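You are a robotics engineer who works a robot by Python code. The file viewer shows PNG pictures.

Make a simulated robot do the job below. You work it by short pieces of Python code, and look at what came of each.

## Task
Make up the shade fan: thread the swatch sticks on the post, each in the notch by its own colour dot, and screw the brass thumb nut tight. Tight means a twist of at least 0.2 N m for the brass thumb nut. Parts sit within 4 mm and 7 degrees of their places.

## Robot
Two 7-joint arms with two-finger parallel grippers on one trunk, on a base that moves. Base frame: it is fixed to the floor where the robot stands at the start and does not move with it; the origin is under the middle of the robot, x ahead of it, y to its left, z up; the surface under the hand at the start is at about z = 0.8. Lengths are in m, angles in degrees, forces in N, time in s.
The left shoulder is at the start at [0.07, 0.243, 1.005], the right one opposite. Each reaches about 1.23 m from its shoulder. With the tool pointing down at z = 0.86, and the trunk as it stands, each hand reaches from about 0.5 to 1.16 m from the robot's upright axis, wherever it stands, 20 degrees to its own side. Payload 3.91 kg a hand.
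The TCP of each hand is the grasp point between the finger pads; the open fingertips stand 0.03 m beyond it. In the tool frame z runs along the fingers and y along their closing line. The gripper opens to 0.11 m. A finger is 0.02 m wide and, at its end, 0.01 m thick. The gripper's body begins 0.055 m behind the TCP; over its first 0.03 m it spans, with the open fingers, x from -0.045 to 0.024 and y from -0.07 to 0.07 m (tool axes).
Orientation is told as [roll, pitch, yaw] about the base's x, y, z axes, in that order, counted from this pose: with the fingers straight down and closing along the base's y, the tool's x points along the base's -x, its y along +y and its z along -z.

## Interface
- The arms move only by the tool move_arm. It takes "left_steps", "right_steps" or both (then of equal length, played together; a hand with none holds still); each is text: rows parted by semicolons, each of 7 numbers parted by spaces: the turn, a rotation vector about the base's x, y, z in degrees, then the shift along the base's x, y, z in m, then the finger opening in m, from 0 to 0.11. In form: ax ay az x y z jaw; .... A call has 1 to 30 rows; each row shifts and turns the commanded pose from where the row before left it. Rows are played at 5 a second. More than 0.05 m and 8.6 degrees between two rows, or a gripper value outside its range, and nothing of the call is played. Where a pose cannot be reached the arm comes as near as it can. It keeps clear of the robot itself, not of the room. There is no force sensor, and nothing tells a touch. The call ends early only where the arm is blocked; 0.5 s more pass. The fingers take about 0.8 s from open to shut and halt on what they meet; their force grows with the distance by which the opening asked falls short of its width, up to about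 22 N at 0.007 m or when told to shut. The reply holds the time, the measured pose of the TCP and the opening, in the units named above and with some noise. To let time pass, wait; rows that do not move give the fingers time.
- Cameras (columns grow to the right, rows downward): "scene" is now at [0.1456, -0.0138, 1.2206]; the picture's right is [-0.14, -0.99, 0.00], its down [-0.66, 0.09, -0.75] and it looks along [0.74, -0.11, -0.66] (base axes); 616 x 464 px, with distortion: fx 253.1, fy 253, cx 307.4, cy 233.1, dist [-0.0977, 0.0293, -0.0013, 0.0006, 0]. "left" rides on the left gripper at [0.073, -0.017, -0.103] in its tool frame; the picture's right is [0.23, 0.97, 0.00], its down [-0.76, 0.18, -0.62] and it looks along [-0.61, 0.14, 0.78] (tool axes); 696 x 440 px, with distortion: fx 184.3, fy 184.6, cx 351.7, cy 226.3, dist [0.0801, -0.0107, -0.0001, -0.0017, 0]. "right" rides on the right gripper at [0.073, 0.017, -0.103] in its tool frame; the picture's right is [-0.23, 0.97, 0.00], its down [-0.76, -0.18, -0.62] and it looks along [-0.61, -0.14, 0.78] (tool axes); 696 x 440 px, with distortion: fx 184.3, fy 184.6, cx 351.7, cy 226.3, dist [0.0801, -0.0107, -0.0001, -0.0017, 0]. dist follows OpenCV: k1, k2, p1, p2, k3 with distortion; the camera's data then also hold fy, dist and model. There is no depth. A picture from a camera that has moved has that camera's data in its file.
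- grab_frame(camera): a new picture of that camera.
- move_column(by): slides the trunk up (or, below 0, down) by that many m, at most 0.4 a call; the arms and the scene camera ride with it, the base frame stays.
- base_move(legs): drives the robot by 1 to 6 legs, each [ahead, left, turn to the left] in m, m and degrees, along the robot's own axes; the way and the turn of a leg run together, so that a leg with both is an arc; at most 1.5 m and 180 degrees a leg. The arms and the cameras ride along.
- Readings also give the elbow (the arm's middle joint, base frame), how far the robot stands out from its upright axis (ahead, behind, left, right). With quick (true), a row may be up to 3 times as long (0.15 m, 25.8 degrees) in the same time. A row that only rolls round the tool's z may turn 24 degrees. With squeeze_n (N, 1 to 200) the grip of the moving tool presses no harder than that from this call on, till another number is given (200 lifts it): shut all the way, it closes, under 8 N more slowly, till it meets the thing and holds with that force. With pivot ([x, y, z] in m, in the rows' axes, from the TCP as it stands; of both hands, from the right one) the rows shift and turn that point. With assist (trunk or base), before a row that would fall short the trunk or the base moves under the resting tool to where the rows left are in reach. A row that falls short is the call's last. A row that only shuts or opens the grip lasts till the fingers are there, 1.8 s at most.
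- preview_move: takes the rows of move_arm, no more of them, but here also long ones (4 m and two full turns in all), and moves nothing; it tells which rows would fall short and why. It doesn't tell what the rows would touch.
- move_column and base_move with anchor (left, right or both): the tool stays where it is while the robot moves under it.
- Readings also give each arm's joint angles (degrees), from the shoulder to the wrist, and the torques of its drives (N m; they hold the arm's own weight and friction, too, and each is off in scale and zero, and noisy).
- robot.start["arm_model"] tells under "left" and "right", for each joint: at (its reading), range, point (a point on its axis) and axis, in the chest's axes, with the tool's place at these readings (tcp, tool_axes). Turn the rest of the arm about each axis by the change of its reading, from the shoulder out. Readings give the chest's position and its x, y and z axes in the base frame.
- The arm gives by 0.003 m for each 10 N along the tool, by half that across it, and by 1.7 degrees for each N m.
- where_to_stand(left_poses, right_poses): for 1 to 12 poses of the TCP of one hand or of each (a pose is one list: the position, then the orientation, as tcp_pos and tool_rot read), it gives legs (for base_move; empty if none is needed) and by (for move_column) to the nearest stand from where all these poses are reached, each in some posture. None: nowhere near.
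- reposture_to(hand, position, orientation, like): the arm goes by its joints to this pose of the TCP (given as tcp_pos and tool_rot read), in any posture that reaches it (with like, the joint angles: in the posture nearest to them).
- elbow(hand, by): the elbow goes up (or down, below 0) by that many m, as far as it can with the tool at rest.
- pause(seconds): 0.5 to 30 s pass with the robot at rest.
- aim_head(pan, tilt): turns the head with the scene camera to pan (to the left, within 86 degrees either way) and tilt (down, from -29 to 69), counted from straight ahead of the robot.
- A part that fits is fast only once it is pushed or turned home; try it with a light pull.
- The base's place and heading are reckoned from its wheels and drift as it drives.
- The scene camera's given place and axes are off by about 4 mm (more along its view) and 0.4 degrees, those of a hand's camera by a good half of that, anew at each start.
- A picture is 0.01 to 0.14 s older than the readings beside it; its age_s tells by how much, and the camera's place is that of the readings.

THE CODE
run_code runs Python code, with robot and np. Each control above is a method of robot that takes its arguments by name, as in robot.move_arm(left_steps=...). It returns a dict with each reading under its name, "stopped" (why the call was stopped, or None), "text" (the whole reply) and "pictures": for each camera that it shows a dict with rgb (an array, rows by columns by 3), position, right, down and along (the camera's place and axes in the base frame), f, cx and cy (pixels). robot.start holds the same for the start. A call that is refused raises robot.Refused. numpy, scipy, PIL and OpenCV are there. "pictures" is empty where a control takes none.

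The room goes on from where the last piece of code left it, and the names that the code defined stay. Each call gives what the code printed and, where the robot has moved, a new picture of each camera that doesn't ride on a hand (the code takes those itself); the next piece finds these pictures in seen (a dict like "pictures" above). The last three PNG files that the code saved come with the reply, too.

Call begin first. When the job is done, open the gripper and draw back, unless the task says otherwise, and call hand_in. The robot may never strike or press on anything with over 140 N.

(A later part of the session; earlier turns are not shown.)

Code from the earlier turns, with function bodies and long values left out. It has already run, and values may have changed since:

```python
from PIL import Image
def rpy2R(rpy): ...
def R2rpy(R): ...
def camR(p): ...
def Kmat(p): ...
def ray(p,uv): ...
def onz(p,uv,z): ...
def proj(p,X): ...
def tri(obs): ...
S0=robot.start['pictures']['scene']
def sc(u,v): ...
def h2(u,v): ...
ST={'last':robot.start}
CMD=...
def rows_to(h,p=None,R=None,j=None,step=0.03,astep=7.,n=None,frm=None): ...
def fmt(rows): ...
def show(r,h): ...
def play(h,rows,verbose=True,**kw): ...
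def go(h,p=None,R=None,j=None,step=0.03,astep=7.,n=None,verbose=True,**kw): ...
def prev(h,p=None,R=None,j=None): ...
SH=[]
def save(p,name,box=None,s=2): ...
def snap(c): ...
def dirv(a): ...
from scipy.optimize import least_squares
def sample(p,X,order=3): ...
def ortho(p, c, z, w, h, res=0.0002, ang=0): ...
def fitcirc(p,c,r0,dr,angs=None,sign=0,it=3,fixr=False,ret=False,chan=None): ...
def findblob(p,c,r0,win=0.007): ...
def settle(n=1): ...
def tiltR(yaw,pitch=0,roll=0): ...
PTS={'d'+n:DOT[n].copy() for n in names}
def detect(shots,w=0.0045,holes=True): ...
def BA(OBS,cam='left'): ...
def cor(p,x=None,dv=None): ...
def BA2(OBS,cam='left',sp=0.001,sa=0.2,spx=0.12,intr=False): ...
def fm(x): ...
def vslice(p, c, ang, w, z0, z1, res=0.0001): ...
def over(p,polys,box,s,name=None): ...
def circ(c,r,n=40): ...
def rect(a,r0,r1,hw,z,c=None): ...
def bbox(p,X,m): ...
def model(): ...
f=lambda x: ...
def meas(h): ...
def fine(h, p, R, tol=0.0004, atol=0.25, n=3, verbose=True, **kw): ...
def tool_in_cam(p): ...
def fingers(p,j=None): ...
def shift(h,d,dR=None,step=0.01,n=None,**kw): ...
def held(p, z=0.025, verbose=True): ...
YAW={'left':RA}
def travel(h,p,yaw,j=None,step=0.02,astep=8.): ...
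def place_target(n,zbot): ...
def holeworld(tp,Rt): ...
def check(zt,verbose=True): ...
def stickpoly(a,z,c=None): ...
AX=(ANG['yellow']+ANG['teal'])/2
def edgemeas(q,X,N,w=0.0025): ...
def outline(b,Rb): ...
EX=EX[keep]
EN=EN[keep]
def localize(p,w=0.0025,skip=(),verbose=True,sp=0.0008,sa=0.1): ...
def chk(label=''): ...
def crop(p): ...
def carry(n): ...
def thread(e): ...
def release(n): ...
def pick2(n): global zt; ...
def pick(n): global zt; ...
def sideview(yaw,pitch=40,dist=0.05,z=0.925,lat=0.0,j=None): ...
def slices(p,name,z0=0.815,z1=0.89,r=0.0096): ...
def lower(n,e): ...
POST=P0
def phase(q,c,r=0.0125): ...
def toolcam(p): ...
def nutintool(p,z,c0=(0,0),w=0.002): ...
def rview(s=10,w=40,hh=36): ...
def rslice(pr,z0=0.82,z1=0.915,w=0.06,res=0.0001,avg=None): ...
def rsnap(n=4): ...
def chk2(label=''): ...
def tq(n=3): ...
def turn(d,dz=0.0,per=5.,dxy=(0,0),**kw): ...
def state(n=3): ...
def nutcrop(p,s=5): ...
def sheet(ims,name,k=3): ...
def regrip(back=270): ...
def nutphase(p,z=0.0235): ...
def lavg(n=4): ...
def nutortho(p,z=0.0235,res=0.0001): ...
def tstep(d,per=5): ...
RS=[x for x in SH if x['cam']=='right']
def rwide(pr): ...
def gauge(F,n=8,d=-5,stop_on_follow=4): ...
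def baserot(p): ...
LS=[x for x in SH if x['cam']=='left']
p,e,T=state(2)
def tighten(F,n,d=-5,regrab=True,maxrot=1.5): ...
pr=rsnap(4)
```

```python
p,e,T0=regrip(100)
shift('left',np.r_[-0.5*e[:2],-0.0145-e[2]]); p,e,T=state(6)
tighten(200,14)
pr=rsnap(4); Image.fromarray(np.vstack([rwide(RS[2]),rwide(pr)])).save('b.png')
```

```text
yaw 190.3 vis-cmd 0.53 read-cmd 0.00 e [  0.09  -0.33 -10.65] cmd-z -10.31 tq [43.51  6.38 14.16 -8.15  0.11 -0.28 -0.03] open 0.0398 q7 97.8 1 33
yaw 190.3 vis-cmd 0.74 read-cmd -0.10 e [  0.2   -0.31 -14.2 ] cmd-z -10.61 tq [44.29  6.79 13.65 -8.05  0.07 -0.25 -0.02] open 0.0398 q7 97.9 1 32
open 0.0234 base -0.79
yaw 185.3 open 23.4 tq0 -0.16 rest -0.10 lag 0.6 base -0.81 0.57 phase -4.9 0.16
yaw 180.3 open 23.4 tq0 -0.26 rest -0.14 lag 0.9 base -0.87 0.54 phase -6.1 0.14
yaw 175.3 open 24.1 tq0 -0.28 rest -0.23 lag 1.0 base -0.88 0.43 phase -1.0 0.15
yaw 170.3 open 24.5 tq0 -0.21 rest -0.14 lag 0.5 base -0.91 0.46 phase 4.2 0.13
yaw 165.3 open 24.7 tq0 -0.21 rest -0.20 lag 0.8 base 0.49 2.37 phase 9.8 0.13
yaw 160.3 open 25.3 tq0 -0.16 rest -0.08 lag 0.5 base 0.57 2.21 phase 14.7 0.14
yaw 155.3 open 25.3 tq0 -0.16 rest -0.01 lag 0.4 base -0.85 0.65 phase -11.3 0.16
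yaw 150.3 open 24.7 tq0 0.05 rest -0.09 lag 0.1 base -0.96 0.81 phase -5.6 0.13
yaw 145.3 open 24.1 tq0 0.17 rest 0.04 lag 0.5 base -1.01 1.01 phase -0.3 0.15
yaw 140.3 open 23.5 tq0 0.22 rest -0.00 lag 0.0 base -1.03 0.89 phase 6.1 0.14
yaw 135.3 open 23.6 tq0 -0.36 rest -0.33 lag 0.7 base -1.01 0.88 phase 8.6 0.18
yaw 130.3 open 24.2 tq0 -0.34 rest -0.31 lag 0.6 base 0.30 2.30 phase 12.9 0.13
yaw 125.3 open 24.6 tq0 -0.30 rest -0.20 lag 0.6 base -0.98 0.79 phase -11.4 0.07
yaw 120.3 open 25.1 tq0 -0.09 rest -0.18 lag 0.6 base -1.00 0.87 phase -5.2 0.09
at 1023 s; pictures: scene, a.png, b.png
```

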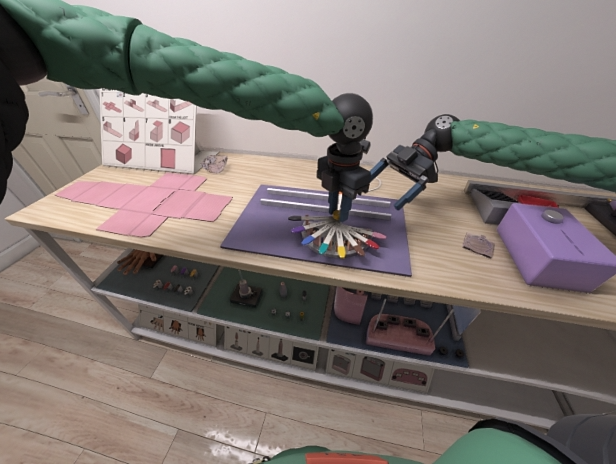

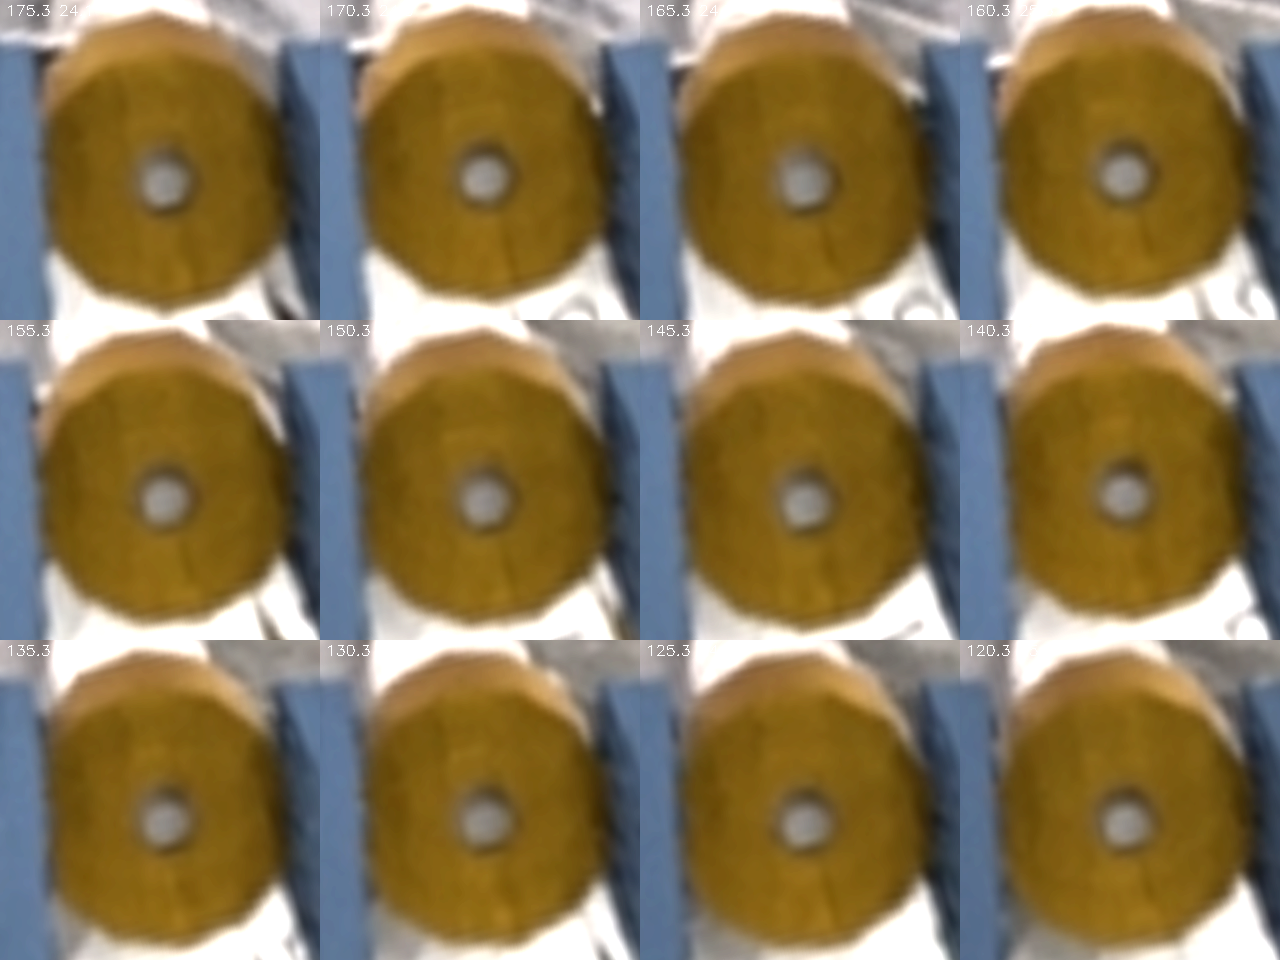

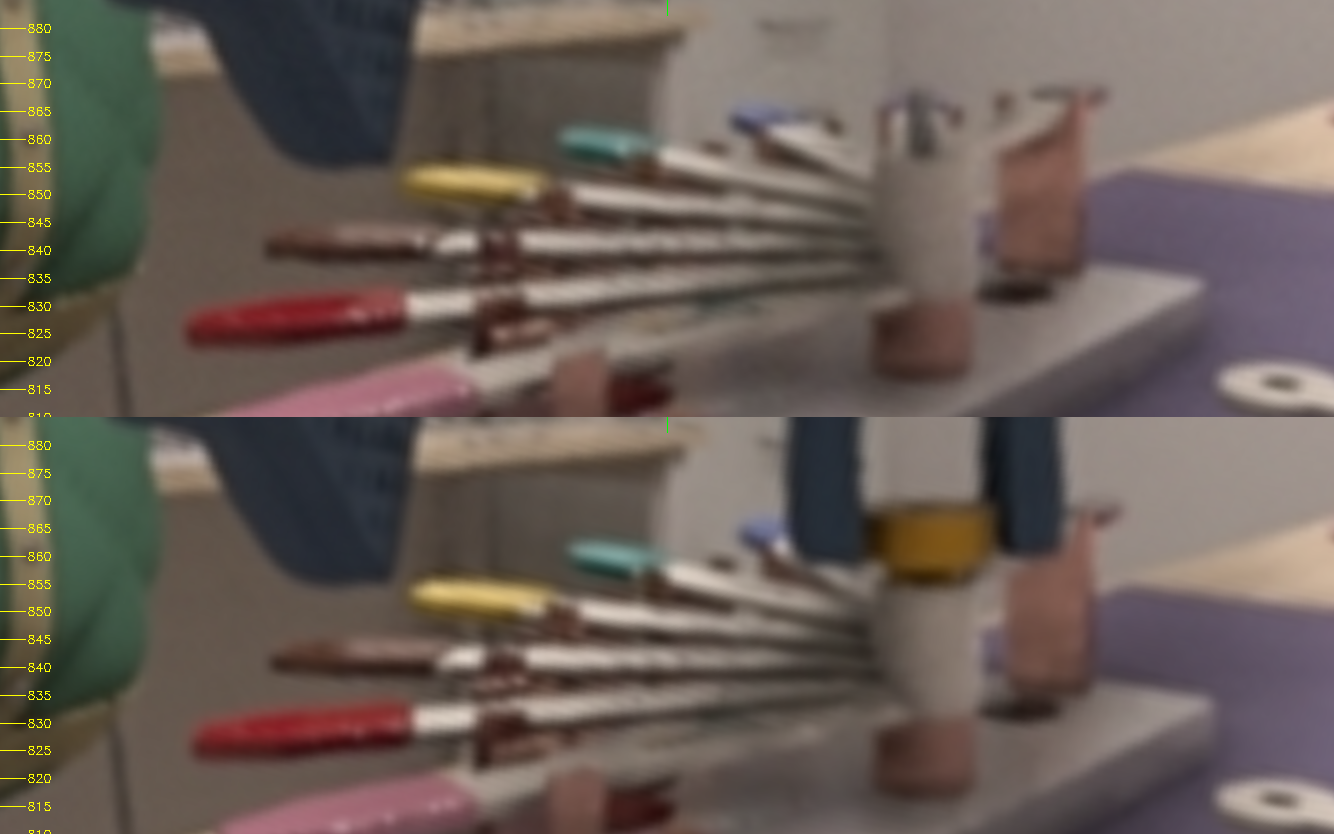

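```python
p,e,T0=regrip(64)
shift('left',np.r_[-0.5*e[:2],-0.0145-e[2]]); Tb=tq(12); print('baseline',Tb[6])
go('left',j=0.0,verbose=False); print('closed',tq(6)[6],ST['last']['left_opening'])
for k in range(9):
    r=turn(-1.5,0); T=tq(6); pa=lavg(3)
    print('yaw %.1f open %.1f tq0 %.2f rest %.2f lag %.1f'%(YAW['left'],r['left_opening']*1000,r['left_joint torques'][6],T[6],(r['left_tool_rot'][2]-YAW['left']+180)%360-180),'base %.2f %.2f'%baserot(pa)[:2],'phase %.1f %.2f'%nutphase(pa))
    if r['left_opening']>0.0243: break
```

```text
yaw 184.3 vis-cmd 1.20 read-cmd 0.20 e [ -0.23  -0.46 -11.25] cmd-z -10.56 tq [44.13  6.22 14.4  -7.64  0.08 -0.25 -0.05] open 0.0399 q7 92.6 1 34
baseline 0.012500000000000002
closed 0.065 0.0232
yaw 182.8 open 23.2 tq0 -0.18 rest -0.11 lag 0.7 base -0.85 0.54 phase -7.4 0.12
yaw 181.3 open 23.2 tq0 -0.15 rest -0.24 lag 0.7 base -0.97 0.78 phase -7.1 0.14
yaw 179.8 open 23.2 tq0 -0.25 rest -0.30 lag 1.0 base -1.16 0.62 phase -5.3 0.11
yaw 178.3 open 23.5 tq0 -0.28 rest -0.27 lag 1.0 base 0.30 2.22 phase -3.7 0.17
yaw 176.8 open 23.9 tq0 -0.12 rest -0.23 lag 0.9 base -1.35 0.68 phase -2.5 0.14
yaw 175.3 open 24.1 tq0 -0.21 rest -0.26 lag 0.8 base -0.19 1.96 phase -1.6 0.18
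yaw 173.8 open 24.4 tq0 -0.11 rest -0.26 lag 0.7 base -0.17 2.11 phase 1.2 0.17
at 1064 s; pictures: scene
```

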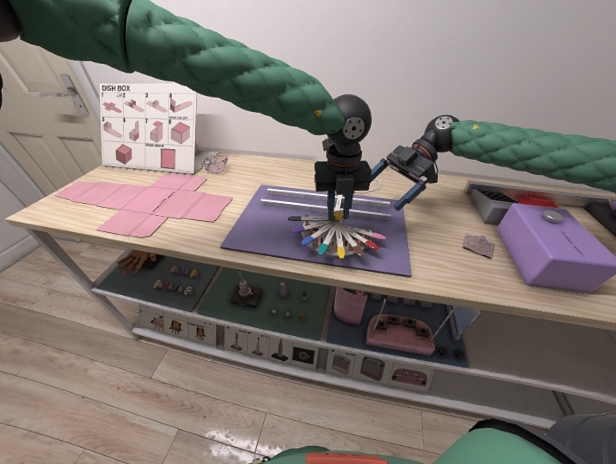

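```python
go('left',j=0.045,verbose=False); settle()
shift('left',[0,0,0.05],step=0.01)
pr=rsnap(4); Image.fromarray(np.vstack([rwide(RS[2]),rwide(pr)])).save('b.png')
go('right',CMD['right']['p']+[0.02,-0.07,0.09],step=0.02)
travel('left',np.r_[POST+0.055*dirv(161),0.95],161,j=0.11)
p=snap('left'); pa=lavg(4); p['rgb']=pa['rgb'].round().astype(np.uint8); print(baserot(p))
q=cor(p,dv=np.zeros(6))
im,_=ortho(q,POST+0.045*dirv(AX),0.848,0.27,0.17,0.0002,AX-180); Image.fromarray(im).save('a.png')
save(p,'c.png',(180,0,540,240),3.8)
```

```text
t 1069.3 right [ 0.6586 -0.3542  0.9901] [0.1, -55.2, 110.2] open 0.11 q [104.2, 71.3, -96.6, 105.3, -30.5, 81.8, 102.3] stopped None
(np.float64(-1.53), np.float64(-0.82), array([-0.1, -0.5]), 28)
at 1071 s; pictures: scene, b.png, a.png, c.png
```

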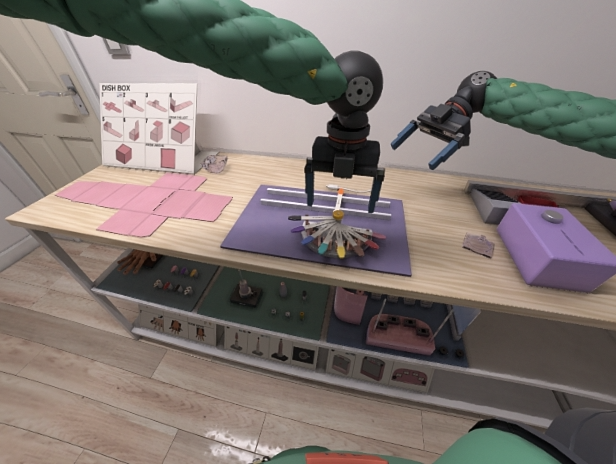

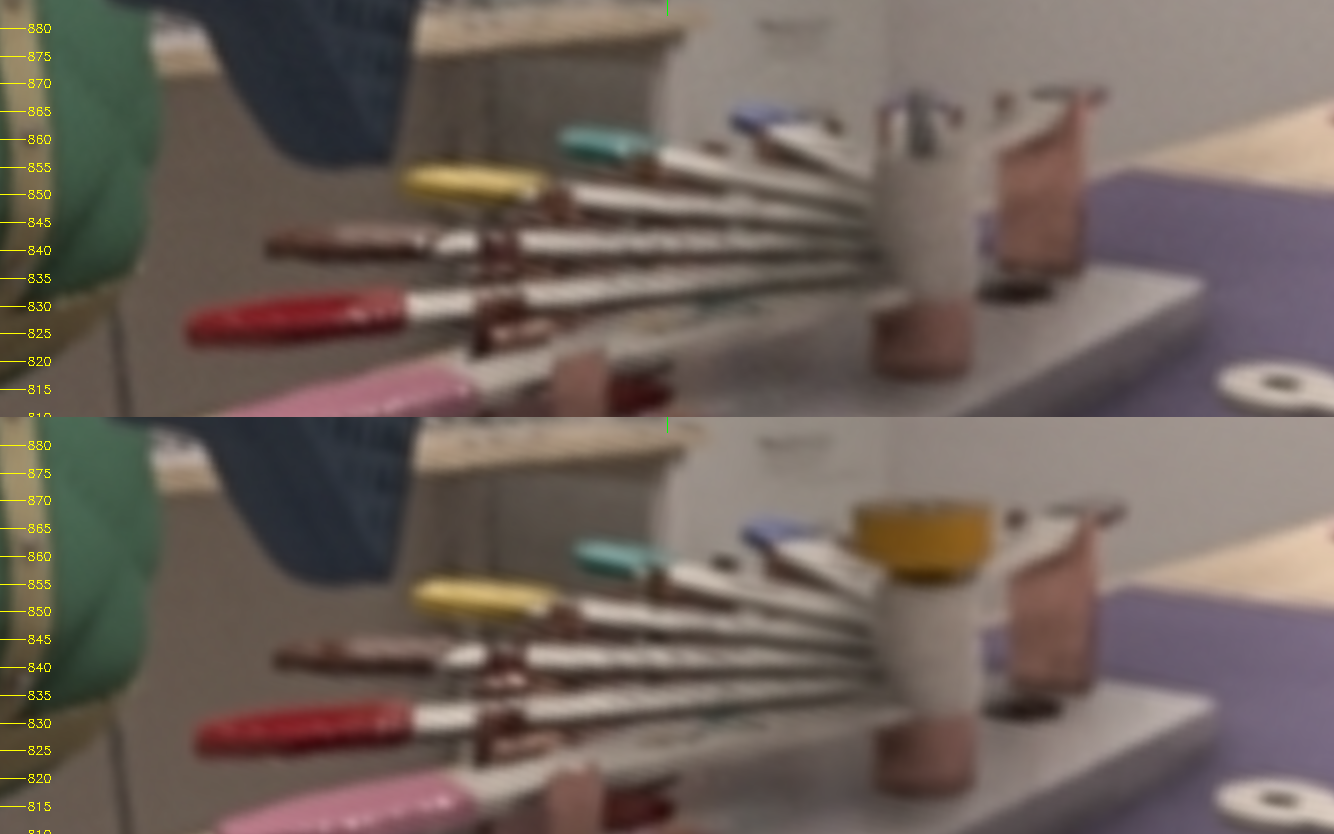

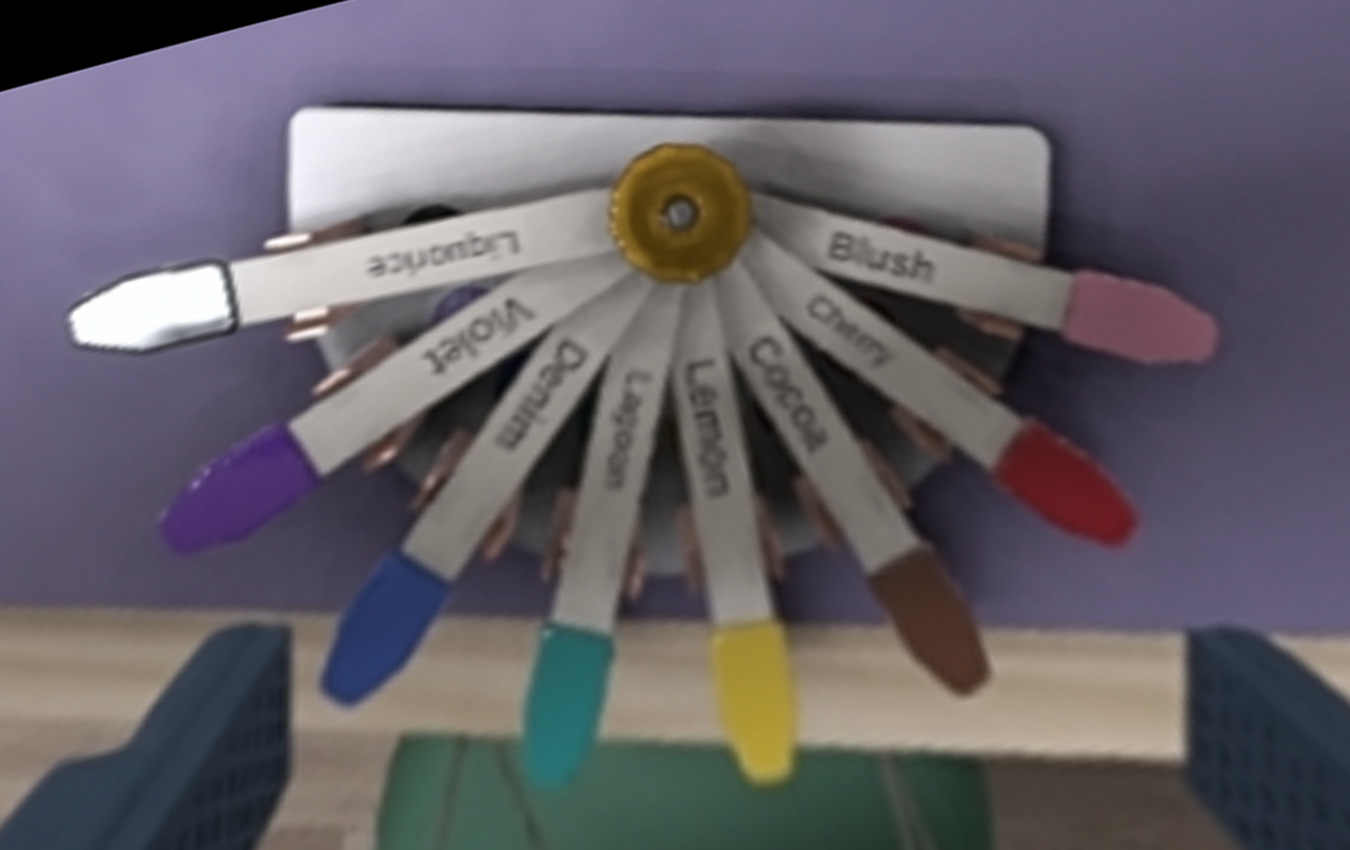

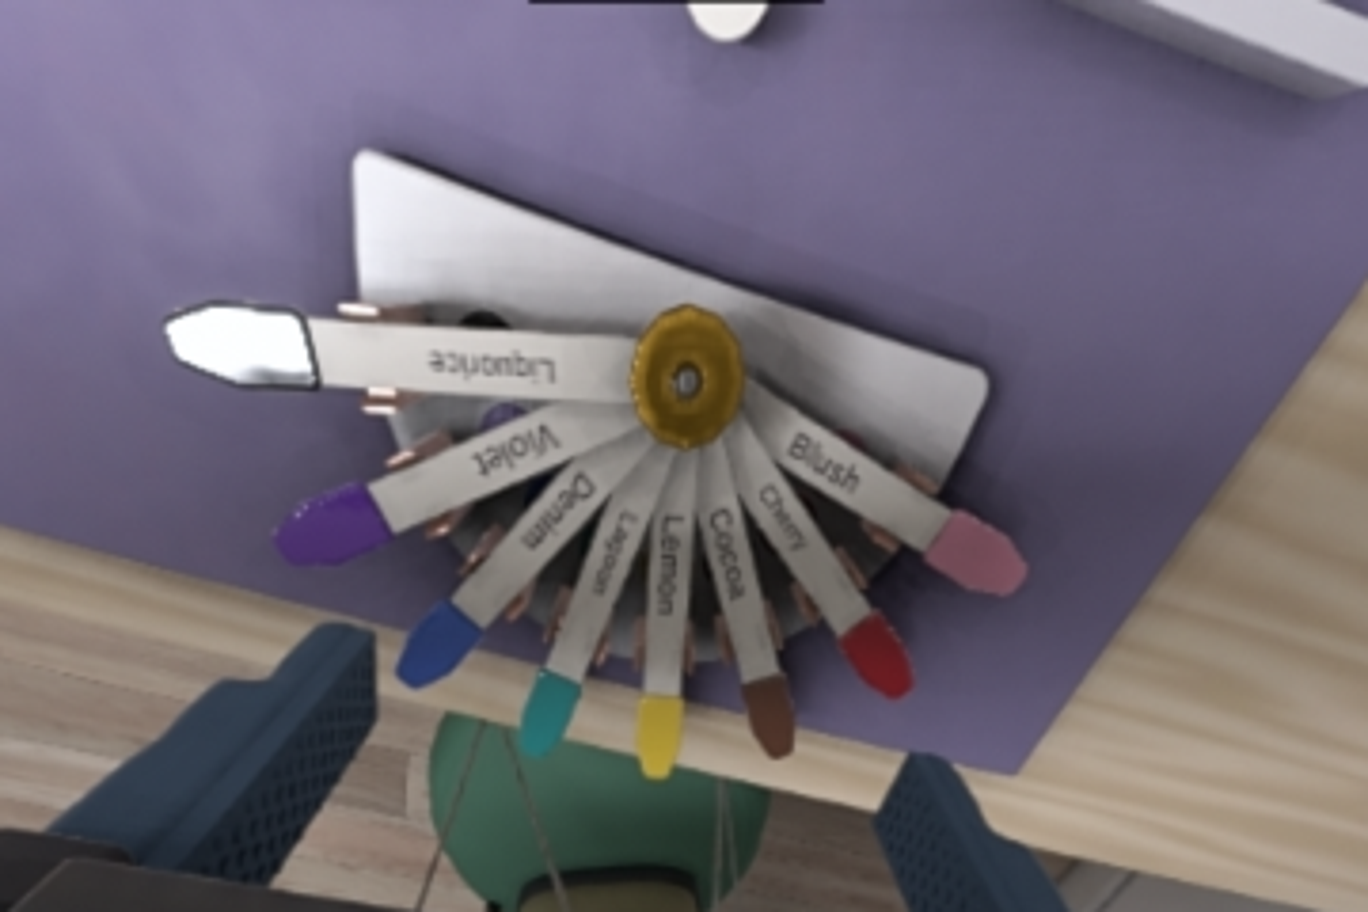

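```python
go('right',CMD['right']['p']+[0.0,-0.05,0.07],step=0.02)
travel('left',[0.58,-0.10,1.03],140)
travel('left',[0.62,0.10,1.08],20); settle(2); show(ST['last'],'left')
S=snap('scene'); 
Image.fromarray(np.vstack([np.array(Image.fromarray(x['rgb'][160:290,190:450]).resize((1300,650),Image.LANCZOS)) for x in [S0,S]])).save('a.png')
```

```text
t 1072.3 right [ 0.6613 -0.4056  1.0612] [0.2, -55.3, 110.1] open 0.11 q [108.9, 72.3, -94.7, 100.3, -27.9, 90.1, 104.4] stopped None
t 1079.1 left [0.6197 0.0977 1.0864] [-0.2, 0.0, 20.1] open 0.1096 q [112.1, 41.0, -84.1, 115.4, -66.3, 100.3, -82.5] stopped None
at 1079 s; pictures: scene, a.png
```

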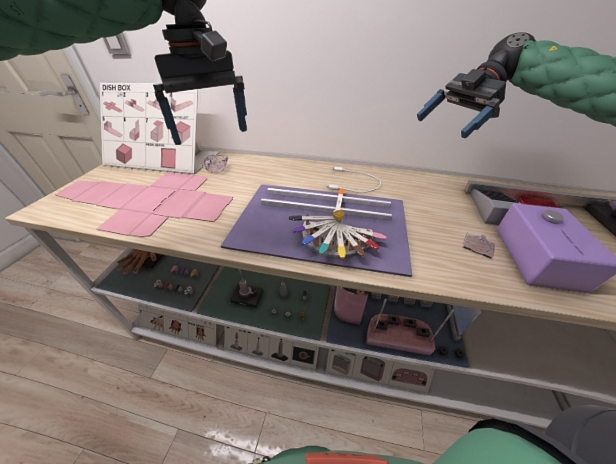

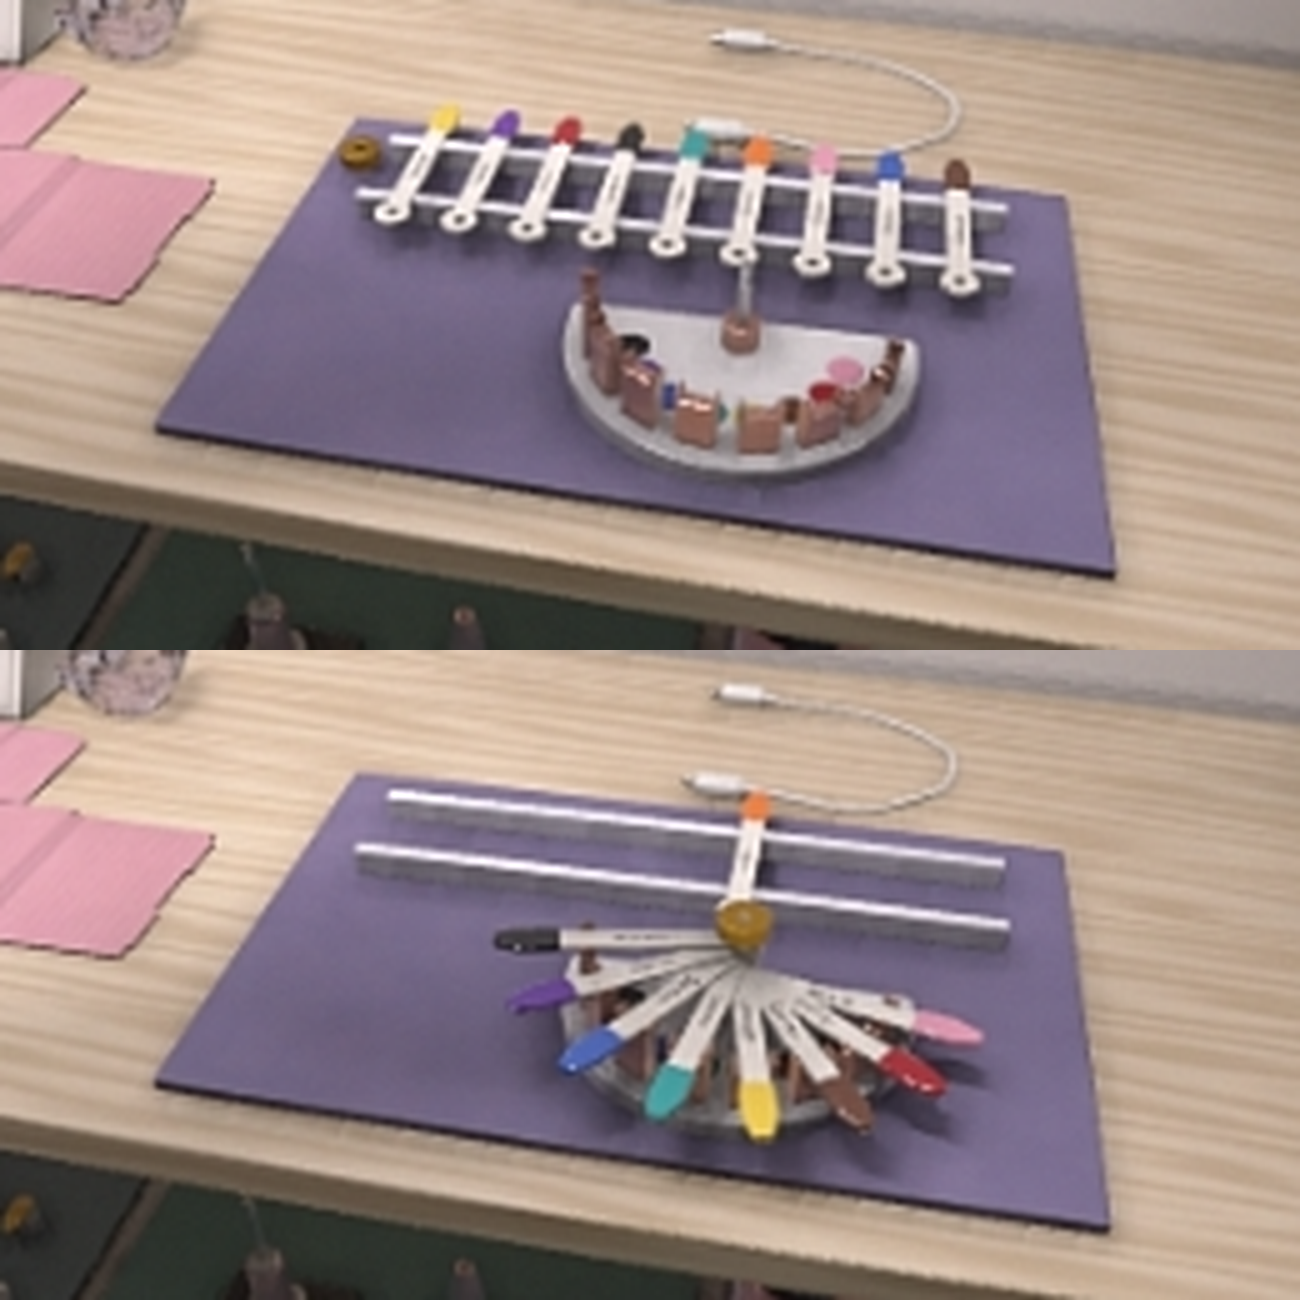

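Request:
hand_in()

```text
Handed in.
```

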